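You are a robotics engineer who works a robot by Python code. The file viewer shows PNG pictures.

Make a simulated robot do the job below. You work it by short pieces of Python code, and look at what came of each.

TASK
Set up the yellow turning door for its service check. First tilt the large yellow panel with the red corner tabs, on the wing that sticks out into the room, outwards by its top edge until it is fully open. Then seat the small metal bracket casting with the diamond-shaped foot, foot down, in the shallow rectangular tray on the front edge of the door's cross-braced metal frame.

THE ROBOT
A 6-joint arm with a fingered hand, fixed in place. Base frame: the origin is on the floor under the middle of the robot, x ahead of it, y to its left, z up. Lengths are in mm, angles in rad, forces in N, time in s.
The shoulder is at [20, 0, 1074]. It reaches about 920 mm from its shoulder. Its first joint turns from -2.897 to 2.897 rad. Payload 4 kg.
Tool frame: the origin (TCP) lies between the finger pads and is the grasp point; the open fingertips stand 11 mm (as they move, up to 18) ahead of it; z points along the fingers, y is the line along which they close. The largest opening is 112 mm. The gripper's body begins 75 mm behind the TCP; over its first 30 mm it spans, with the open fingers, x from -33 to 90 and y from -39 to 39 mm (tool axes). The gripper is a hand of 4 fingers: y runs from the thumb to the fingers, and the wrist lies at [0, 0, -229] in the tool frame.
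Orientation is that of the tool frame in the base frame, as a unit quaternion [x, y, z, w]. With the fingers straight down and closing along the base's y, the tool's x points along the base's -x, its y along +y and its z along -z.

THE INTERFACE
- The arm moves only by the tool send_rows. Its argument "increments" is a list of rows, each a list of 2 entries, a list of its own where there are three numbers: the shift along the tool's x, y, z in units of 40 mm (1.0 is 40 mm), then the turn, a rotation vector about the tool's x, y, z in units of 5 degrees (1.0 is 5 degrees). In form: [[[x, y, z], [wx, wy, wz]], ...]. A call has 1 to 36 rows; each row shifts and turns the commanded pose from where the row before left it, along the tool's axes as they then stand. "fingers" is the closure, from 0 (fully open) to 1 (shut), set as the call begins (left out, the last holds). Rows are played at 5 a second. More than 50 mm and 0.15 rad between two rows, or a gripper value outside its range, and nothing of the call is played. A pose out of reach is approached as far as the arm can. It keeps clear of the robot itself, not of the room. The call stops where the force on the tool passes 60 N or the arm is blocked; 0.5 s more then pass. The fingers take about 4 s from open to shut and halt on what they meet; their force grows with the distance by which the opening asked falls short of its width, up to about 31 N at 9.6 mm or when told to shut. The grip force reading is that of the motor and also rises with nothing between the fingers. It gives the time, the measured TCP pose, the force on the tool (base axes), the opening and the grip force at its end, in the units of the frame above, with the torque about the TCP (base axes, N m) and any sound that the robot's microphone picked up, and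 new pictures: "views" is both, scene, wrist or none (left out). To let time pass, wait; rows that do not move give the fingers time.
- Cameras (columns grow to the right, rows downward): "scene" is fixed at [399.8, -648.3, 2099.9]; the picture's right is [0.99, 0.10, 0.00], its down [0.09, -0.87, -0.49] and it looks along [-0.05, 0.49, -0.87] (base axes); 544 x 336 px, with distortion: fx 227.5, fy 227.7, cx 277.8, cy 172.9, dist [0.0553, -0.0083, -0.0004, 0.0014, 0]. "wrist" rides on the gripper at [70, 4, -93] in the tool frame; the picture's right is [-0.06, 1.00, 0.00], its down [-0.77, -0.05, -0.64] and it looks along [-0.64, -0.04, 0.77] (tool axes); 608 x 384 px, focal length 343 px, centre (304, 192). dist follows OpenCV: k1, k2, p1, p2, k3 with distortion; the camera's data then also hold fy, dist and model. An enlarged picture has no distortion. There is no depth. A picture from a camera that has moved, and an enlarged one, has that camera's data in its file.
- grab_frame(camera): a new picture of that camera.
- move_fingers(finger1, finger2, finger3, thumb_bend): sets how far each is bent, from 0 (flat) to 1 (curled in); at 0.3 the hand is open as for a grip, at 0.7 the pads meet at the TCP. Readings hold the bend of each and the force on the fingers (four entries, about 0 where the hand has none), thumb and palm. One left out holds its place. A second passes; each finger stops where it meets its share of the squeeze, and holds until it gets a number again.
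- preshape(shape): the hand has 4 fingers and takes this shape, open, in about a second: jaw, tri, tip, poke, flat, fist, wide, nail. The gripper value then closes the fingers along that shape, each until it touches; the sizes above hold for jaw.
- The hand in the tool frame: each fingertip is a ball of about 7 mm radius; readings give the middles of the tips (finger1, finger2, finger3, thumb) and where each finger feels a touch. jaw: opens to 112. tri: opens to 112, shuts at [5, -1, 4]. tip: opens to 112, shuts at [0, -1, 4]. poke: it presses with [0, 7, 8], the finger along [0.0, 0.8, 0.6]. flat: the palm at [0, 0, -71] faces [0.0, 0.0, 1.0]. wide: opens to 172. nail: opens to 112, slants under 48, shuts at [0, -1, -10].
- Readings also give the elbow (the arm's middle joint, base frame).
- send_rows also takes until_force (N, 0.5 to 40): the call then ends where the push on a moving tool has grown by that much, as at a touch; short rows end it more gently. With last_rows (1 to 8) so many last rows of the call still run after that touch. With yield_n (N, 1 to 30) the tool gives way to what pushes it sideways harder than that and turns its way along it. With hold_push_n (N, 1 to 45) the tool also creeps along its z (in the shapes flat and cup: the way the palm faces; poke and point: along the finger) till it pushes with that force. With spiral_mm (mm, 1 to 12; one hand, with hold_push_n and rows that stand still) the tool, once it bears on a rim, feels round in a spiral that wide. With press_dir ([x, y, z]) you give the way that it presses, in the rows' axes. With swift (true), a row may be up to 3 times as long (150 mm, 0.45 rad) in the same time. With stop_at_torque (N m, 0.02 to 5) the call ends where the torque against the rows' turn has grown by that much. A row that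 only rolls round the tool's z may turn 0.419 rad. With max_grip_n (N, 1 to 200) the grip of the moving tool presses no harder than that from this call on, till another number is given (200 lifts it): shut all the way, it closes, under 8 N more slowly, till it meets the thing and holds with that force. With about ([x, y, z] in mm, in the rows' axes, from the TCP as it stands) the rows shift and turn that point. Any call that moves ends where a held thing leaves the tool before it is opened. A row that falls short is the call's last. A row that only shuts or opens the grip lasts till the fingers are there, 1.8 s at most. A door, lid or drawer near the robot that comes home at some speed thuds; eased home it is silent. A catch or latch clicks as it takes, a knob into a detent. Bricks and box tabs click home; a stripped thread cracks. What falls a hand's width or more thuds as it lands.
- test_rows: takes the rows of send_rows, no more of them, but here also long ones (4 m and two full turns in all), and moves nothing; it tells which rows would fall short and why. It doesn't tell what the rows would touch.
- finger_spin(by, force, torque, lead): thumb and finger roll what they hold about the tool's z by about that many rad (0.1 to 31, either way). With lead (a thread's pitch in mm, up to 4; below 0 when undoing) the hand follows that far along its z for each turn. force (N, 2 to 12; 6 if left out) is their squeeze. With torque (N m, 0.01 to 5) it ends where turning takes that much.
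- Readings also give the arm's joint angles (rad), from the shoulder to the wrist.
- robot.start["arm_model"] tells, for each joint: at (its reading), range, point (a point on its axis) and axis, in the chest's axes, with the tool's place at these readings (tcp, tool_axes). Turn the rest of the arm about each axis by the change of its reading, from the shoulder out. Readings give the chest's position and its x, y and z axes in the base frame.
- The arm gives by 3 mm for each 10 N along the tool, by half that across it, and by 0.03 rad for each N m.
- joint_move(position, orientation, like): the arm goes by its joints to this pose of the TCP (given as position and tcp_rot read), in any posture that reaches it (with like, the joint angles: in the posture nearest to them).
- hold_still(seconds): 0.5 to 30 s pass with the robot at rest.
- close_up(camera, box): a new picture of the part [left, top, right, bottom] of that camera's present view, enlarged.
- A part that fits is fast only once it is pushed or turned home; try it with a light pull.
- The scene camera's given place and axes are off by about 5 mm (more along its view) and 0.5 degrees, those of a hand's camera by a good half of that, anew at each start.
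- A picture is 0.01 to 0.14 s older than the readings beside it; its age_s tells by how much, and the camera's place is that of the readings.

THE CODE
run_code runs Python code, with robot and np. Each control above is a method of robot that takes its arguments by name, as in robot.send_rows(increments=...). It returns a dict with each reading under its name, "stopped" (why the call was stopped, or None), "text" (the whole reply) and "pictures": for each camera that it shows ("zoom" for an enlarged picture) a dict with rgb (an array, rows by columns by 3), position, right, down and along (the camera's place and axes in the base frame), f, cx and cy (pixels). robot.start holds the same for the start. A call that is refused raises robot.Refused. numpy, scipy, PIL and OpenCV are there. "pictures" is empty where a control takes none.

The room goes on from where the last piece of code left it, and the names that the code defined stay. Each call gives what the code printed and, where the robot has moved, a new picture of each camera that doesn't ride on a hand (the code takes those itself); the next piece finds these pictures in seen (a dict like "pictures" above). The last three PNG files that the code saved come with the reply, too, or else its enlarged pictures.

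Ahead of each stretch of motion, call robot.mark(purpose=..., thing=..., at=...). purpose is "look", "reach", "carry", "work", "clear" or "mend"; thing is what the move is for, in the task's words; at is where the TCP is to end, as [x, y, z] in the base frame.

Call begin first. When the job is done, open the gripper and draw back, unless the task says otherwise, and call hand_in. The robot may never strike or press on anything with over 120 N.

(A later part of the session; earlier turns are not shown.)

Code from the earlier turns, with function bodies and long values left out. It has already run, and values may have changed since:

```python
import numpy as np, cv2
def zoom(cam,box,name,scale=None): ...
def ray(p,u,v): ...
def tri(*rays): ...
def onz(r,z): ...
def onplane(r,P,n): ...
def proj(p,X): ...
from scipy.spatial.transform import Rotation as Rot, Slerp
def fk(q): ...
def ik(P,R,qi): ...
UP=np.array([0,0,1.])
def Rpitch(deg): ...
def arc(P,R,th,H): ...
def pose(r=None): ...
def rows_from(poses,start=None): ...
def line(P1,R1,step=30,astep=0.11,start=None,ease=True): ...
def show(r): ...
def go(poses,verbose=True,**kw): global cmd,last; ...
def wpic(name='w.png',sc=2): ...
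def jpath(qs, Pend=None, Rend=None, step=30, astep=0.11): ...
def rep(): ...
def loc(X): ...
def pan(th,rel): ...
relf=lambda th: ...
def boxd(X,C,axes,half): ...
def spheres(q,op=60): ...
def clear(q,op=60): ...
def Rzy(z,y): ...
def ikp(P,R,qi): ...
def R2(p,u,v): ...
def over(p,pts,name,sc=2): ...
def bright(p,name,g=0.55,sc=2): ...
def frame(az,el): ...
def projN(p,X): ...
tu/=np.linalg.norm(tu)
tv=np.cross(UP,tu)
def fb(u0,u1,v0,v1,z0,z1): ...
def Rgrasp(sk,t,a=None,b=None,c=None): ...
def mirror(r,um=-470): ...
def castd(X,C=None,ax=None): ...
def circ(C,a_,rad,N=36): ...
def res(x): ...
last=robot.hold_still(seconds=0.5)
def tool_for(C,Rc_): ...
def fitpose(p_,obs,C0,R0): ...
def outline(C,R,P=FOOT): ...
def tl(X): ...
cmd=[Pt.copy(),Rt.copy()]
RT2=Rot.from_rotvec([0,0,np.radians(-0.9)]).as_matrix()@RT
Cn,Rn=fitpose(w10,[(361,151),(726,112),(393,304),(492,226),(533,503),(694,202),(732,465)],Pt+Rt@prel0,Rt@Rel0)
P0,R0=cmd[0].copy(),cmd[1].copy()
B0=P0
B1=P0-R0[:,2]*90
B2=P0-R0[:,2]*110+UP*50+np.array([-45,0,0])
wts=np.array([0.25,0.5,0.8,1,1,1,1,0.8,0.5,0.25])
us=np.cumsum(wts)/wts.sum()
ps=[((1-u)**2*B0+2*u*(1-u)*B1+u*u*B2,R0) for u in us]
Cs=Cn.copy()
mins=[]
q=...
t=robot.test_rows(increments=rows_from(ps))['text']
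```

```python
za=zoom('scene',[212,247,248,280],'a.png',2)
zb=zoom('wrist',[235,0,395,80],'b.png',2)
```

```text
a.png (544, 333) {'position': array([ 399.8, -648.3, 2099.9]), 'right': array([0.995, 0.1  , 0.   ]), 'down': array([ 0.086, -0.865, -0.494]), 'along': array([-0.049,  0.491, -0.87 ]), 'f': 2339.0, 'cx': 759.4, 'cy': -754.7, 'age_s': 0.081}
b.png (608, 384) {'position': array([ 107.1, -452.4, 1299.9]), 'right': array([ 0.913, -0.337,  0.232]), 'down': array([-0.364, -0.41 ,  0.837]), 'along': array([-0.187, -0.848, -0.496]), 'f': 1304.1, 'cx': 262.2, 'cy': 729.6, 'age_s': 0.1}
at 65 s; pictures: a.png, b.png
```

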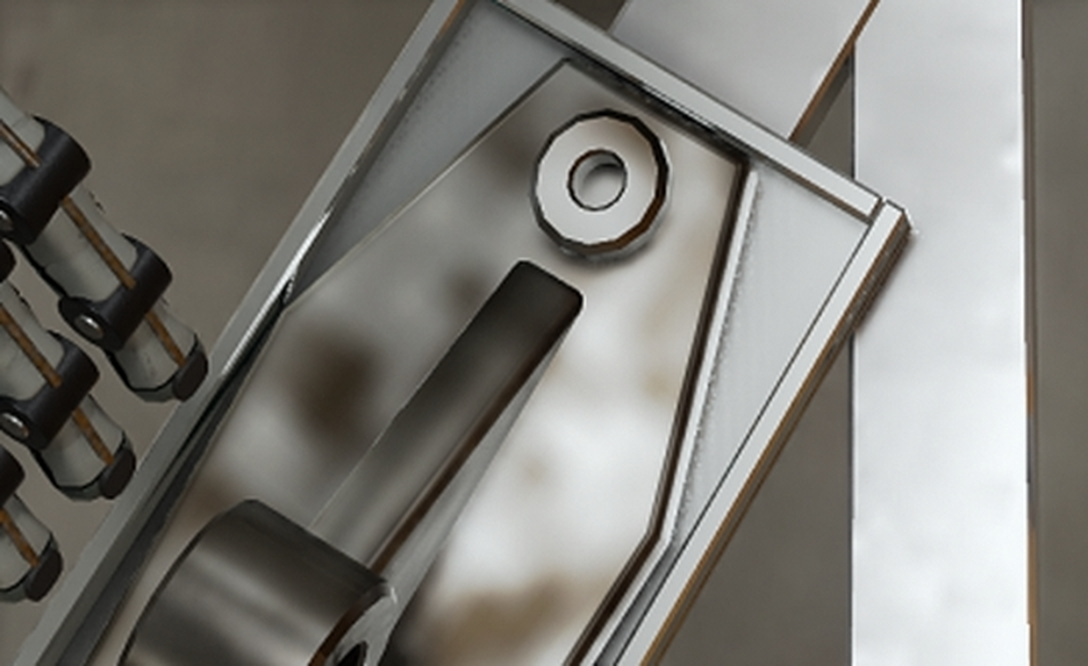

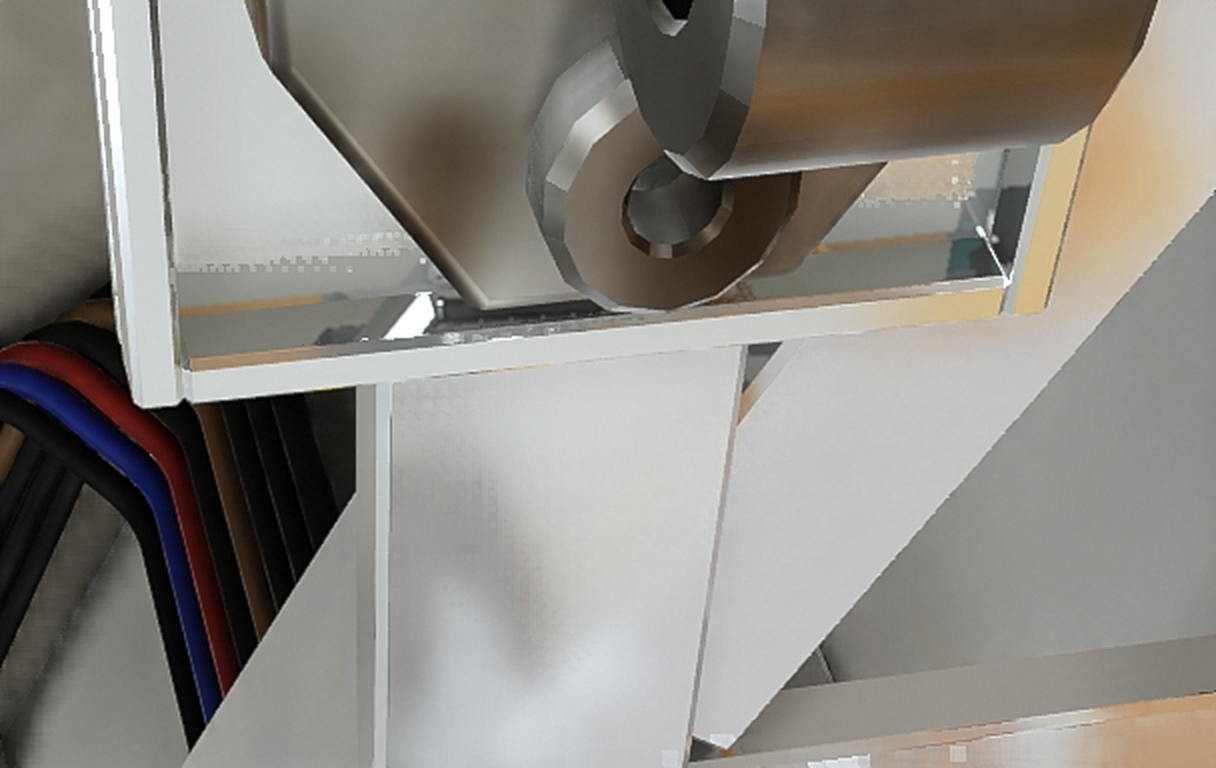

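Request:
hand_in()

```text
Handed in.
```

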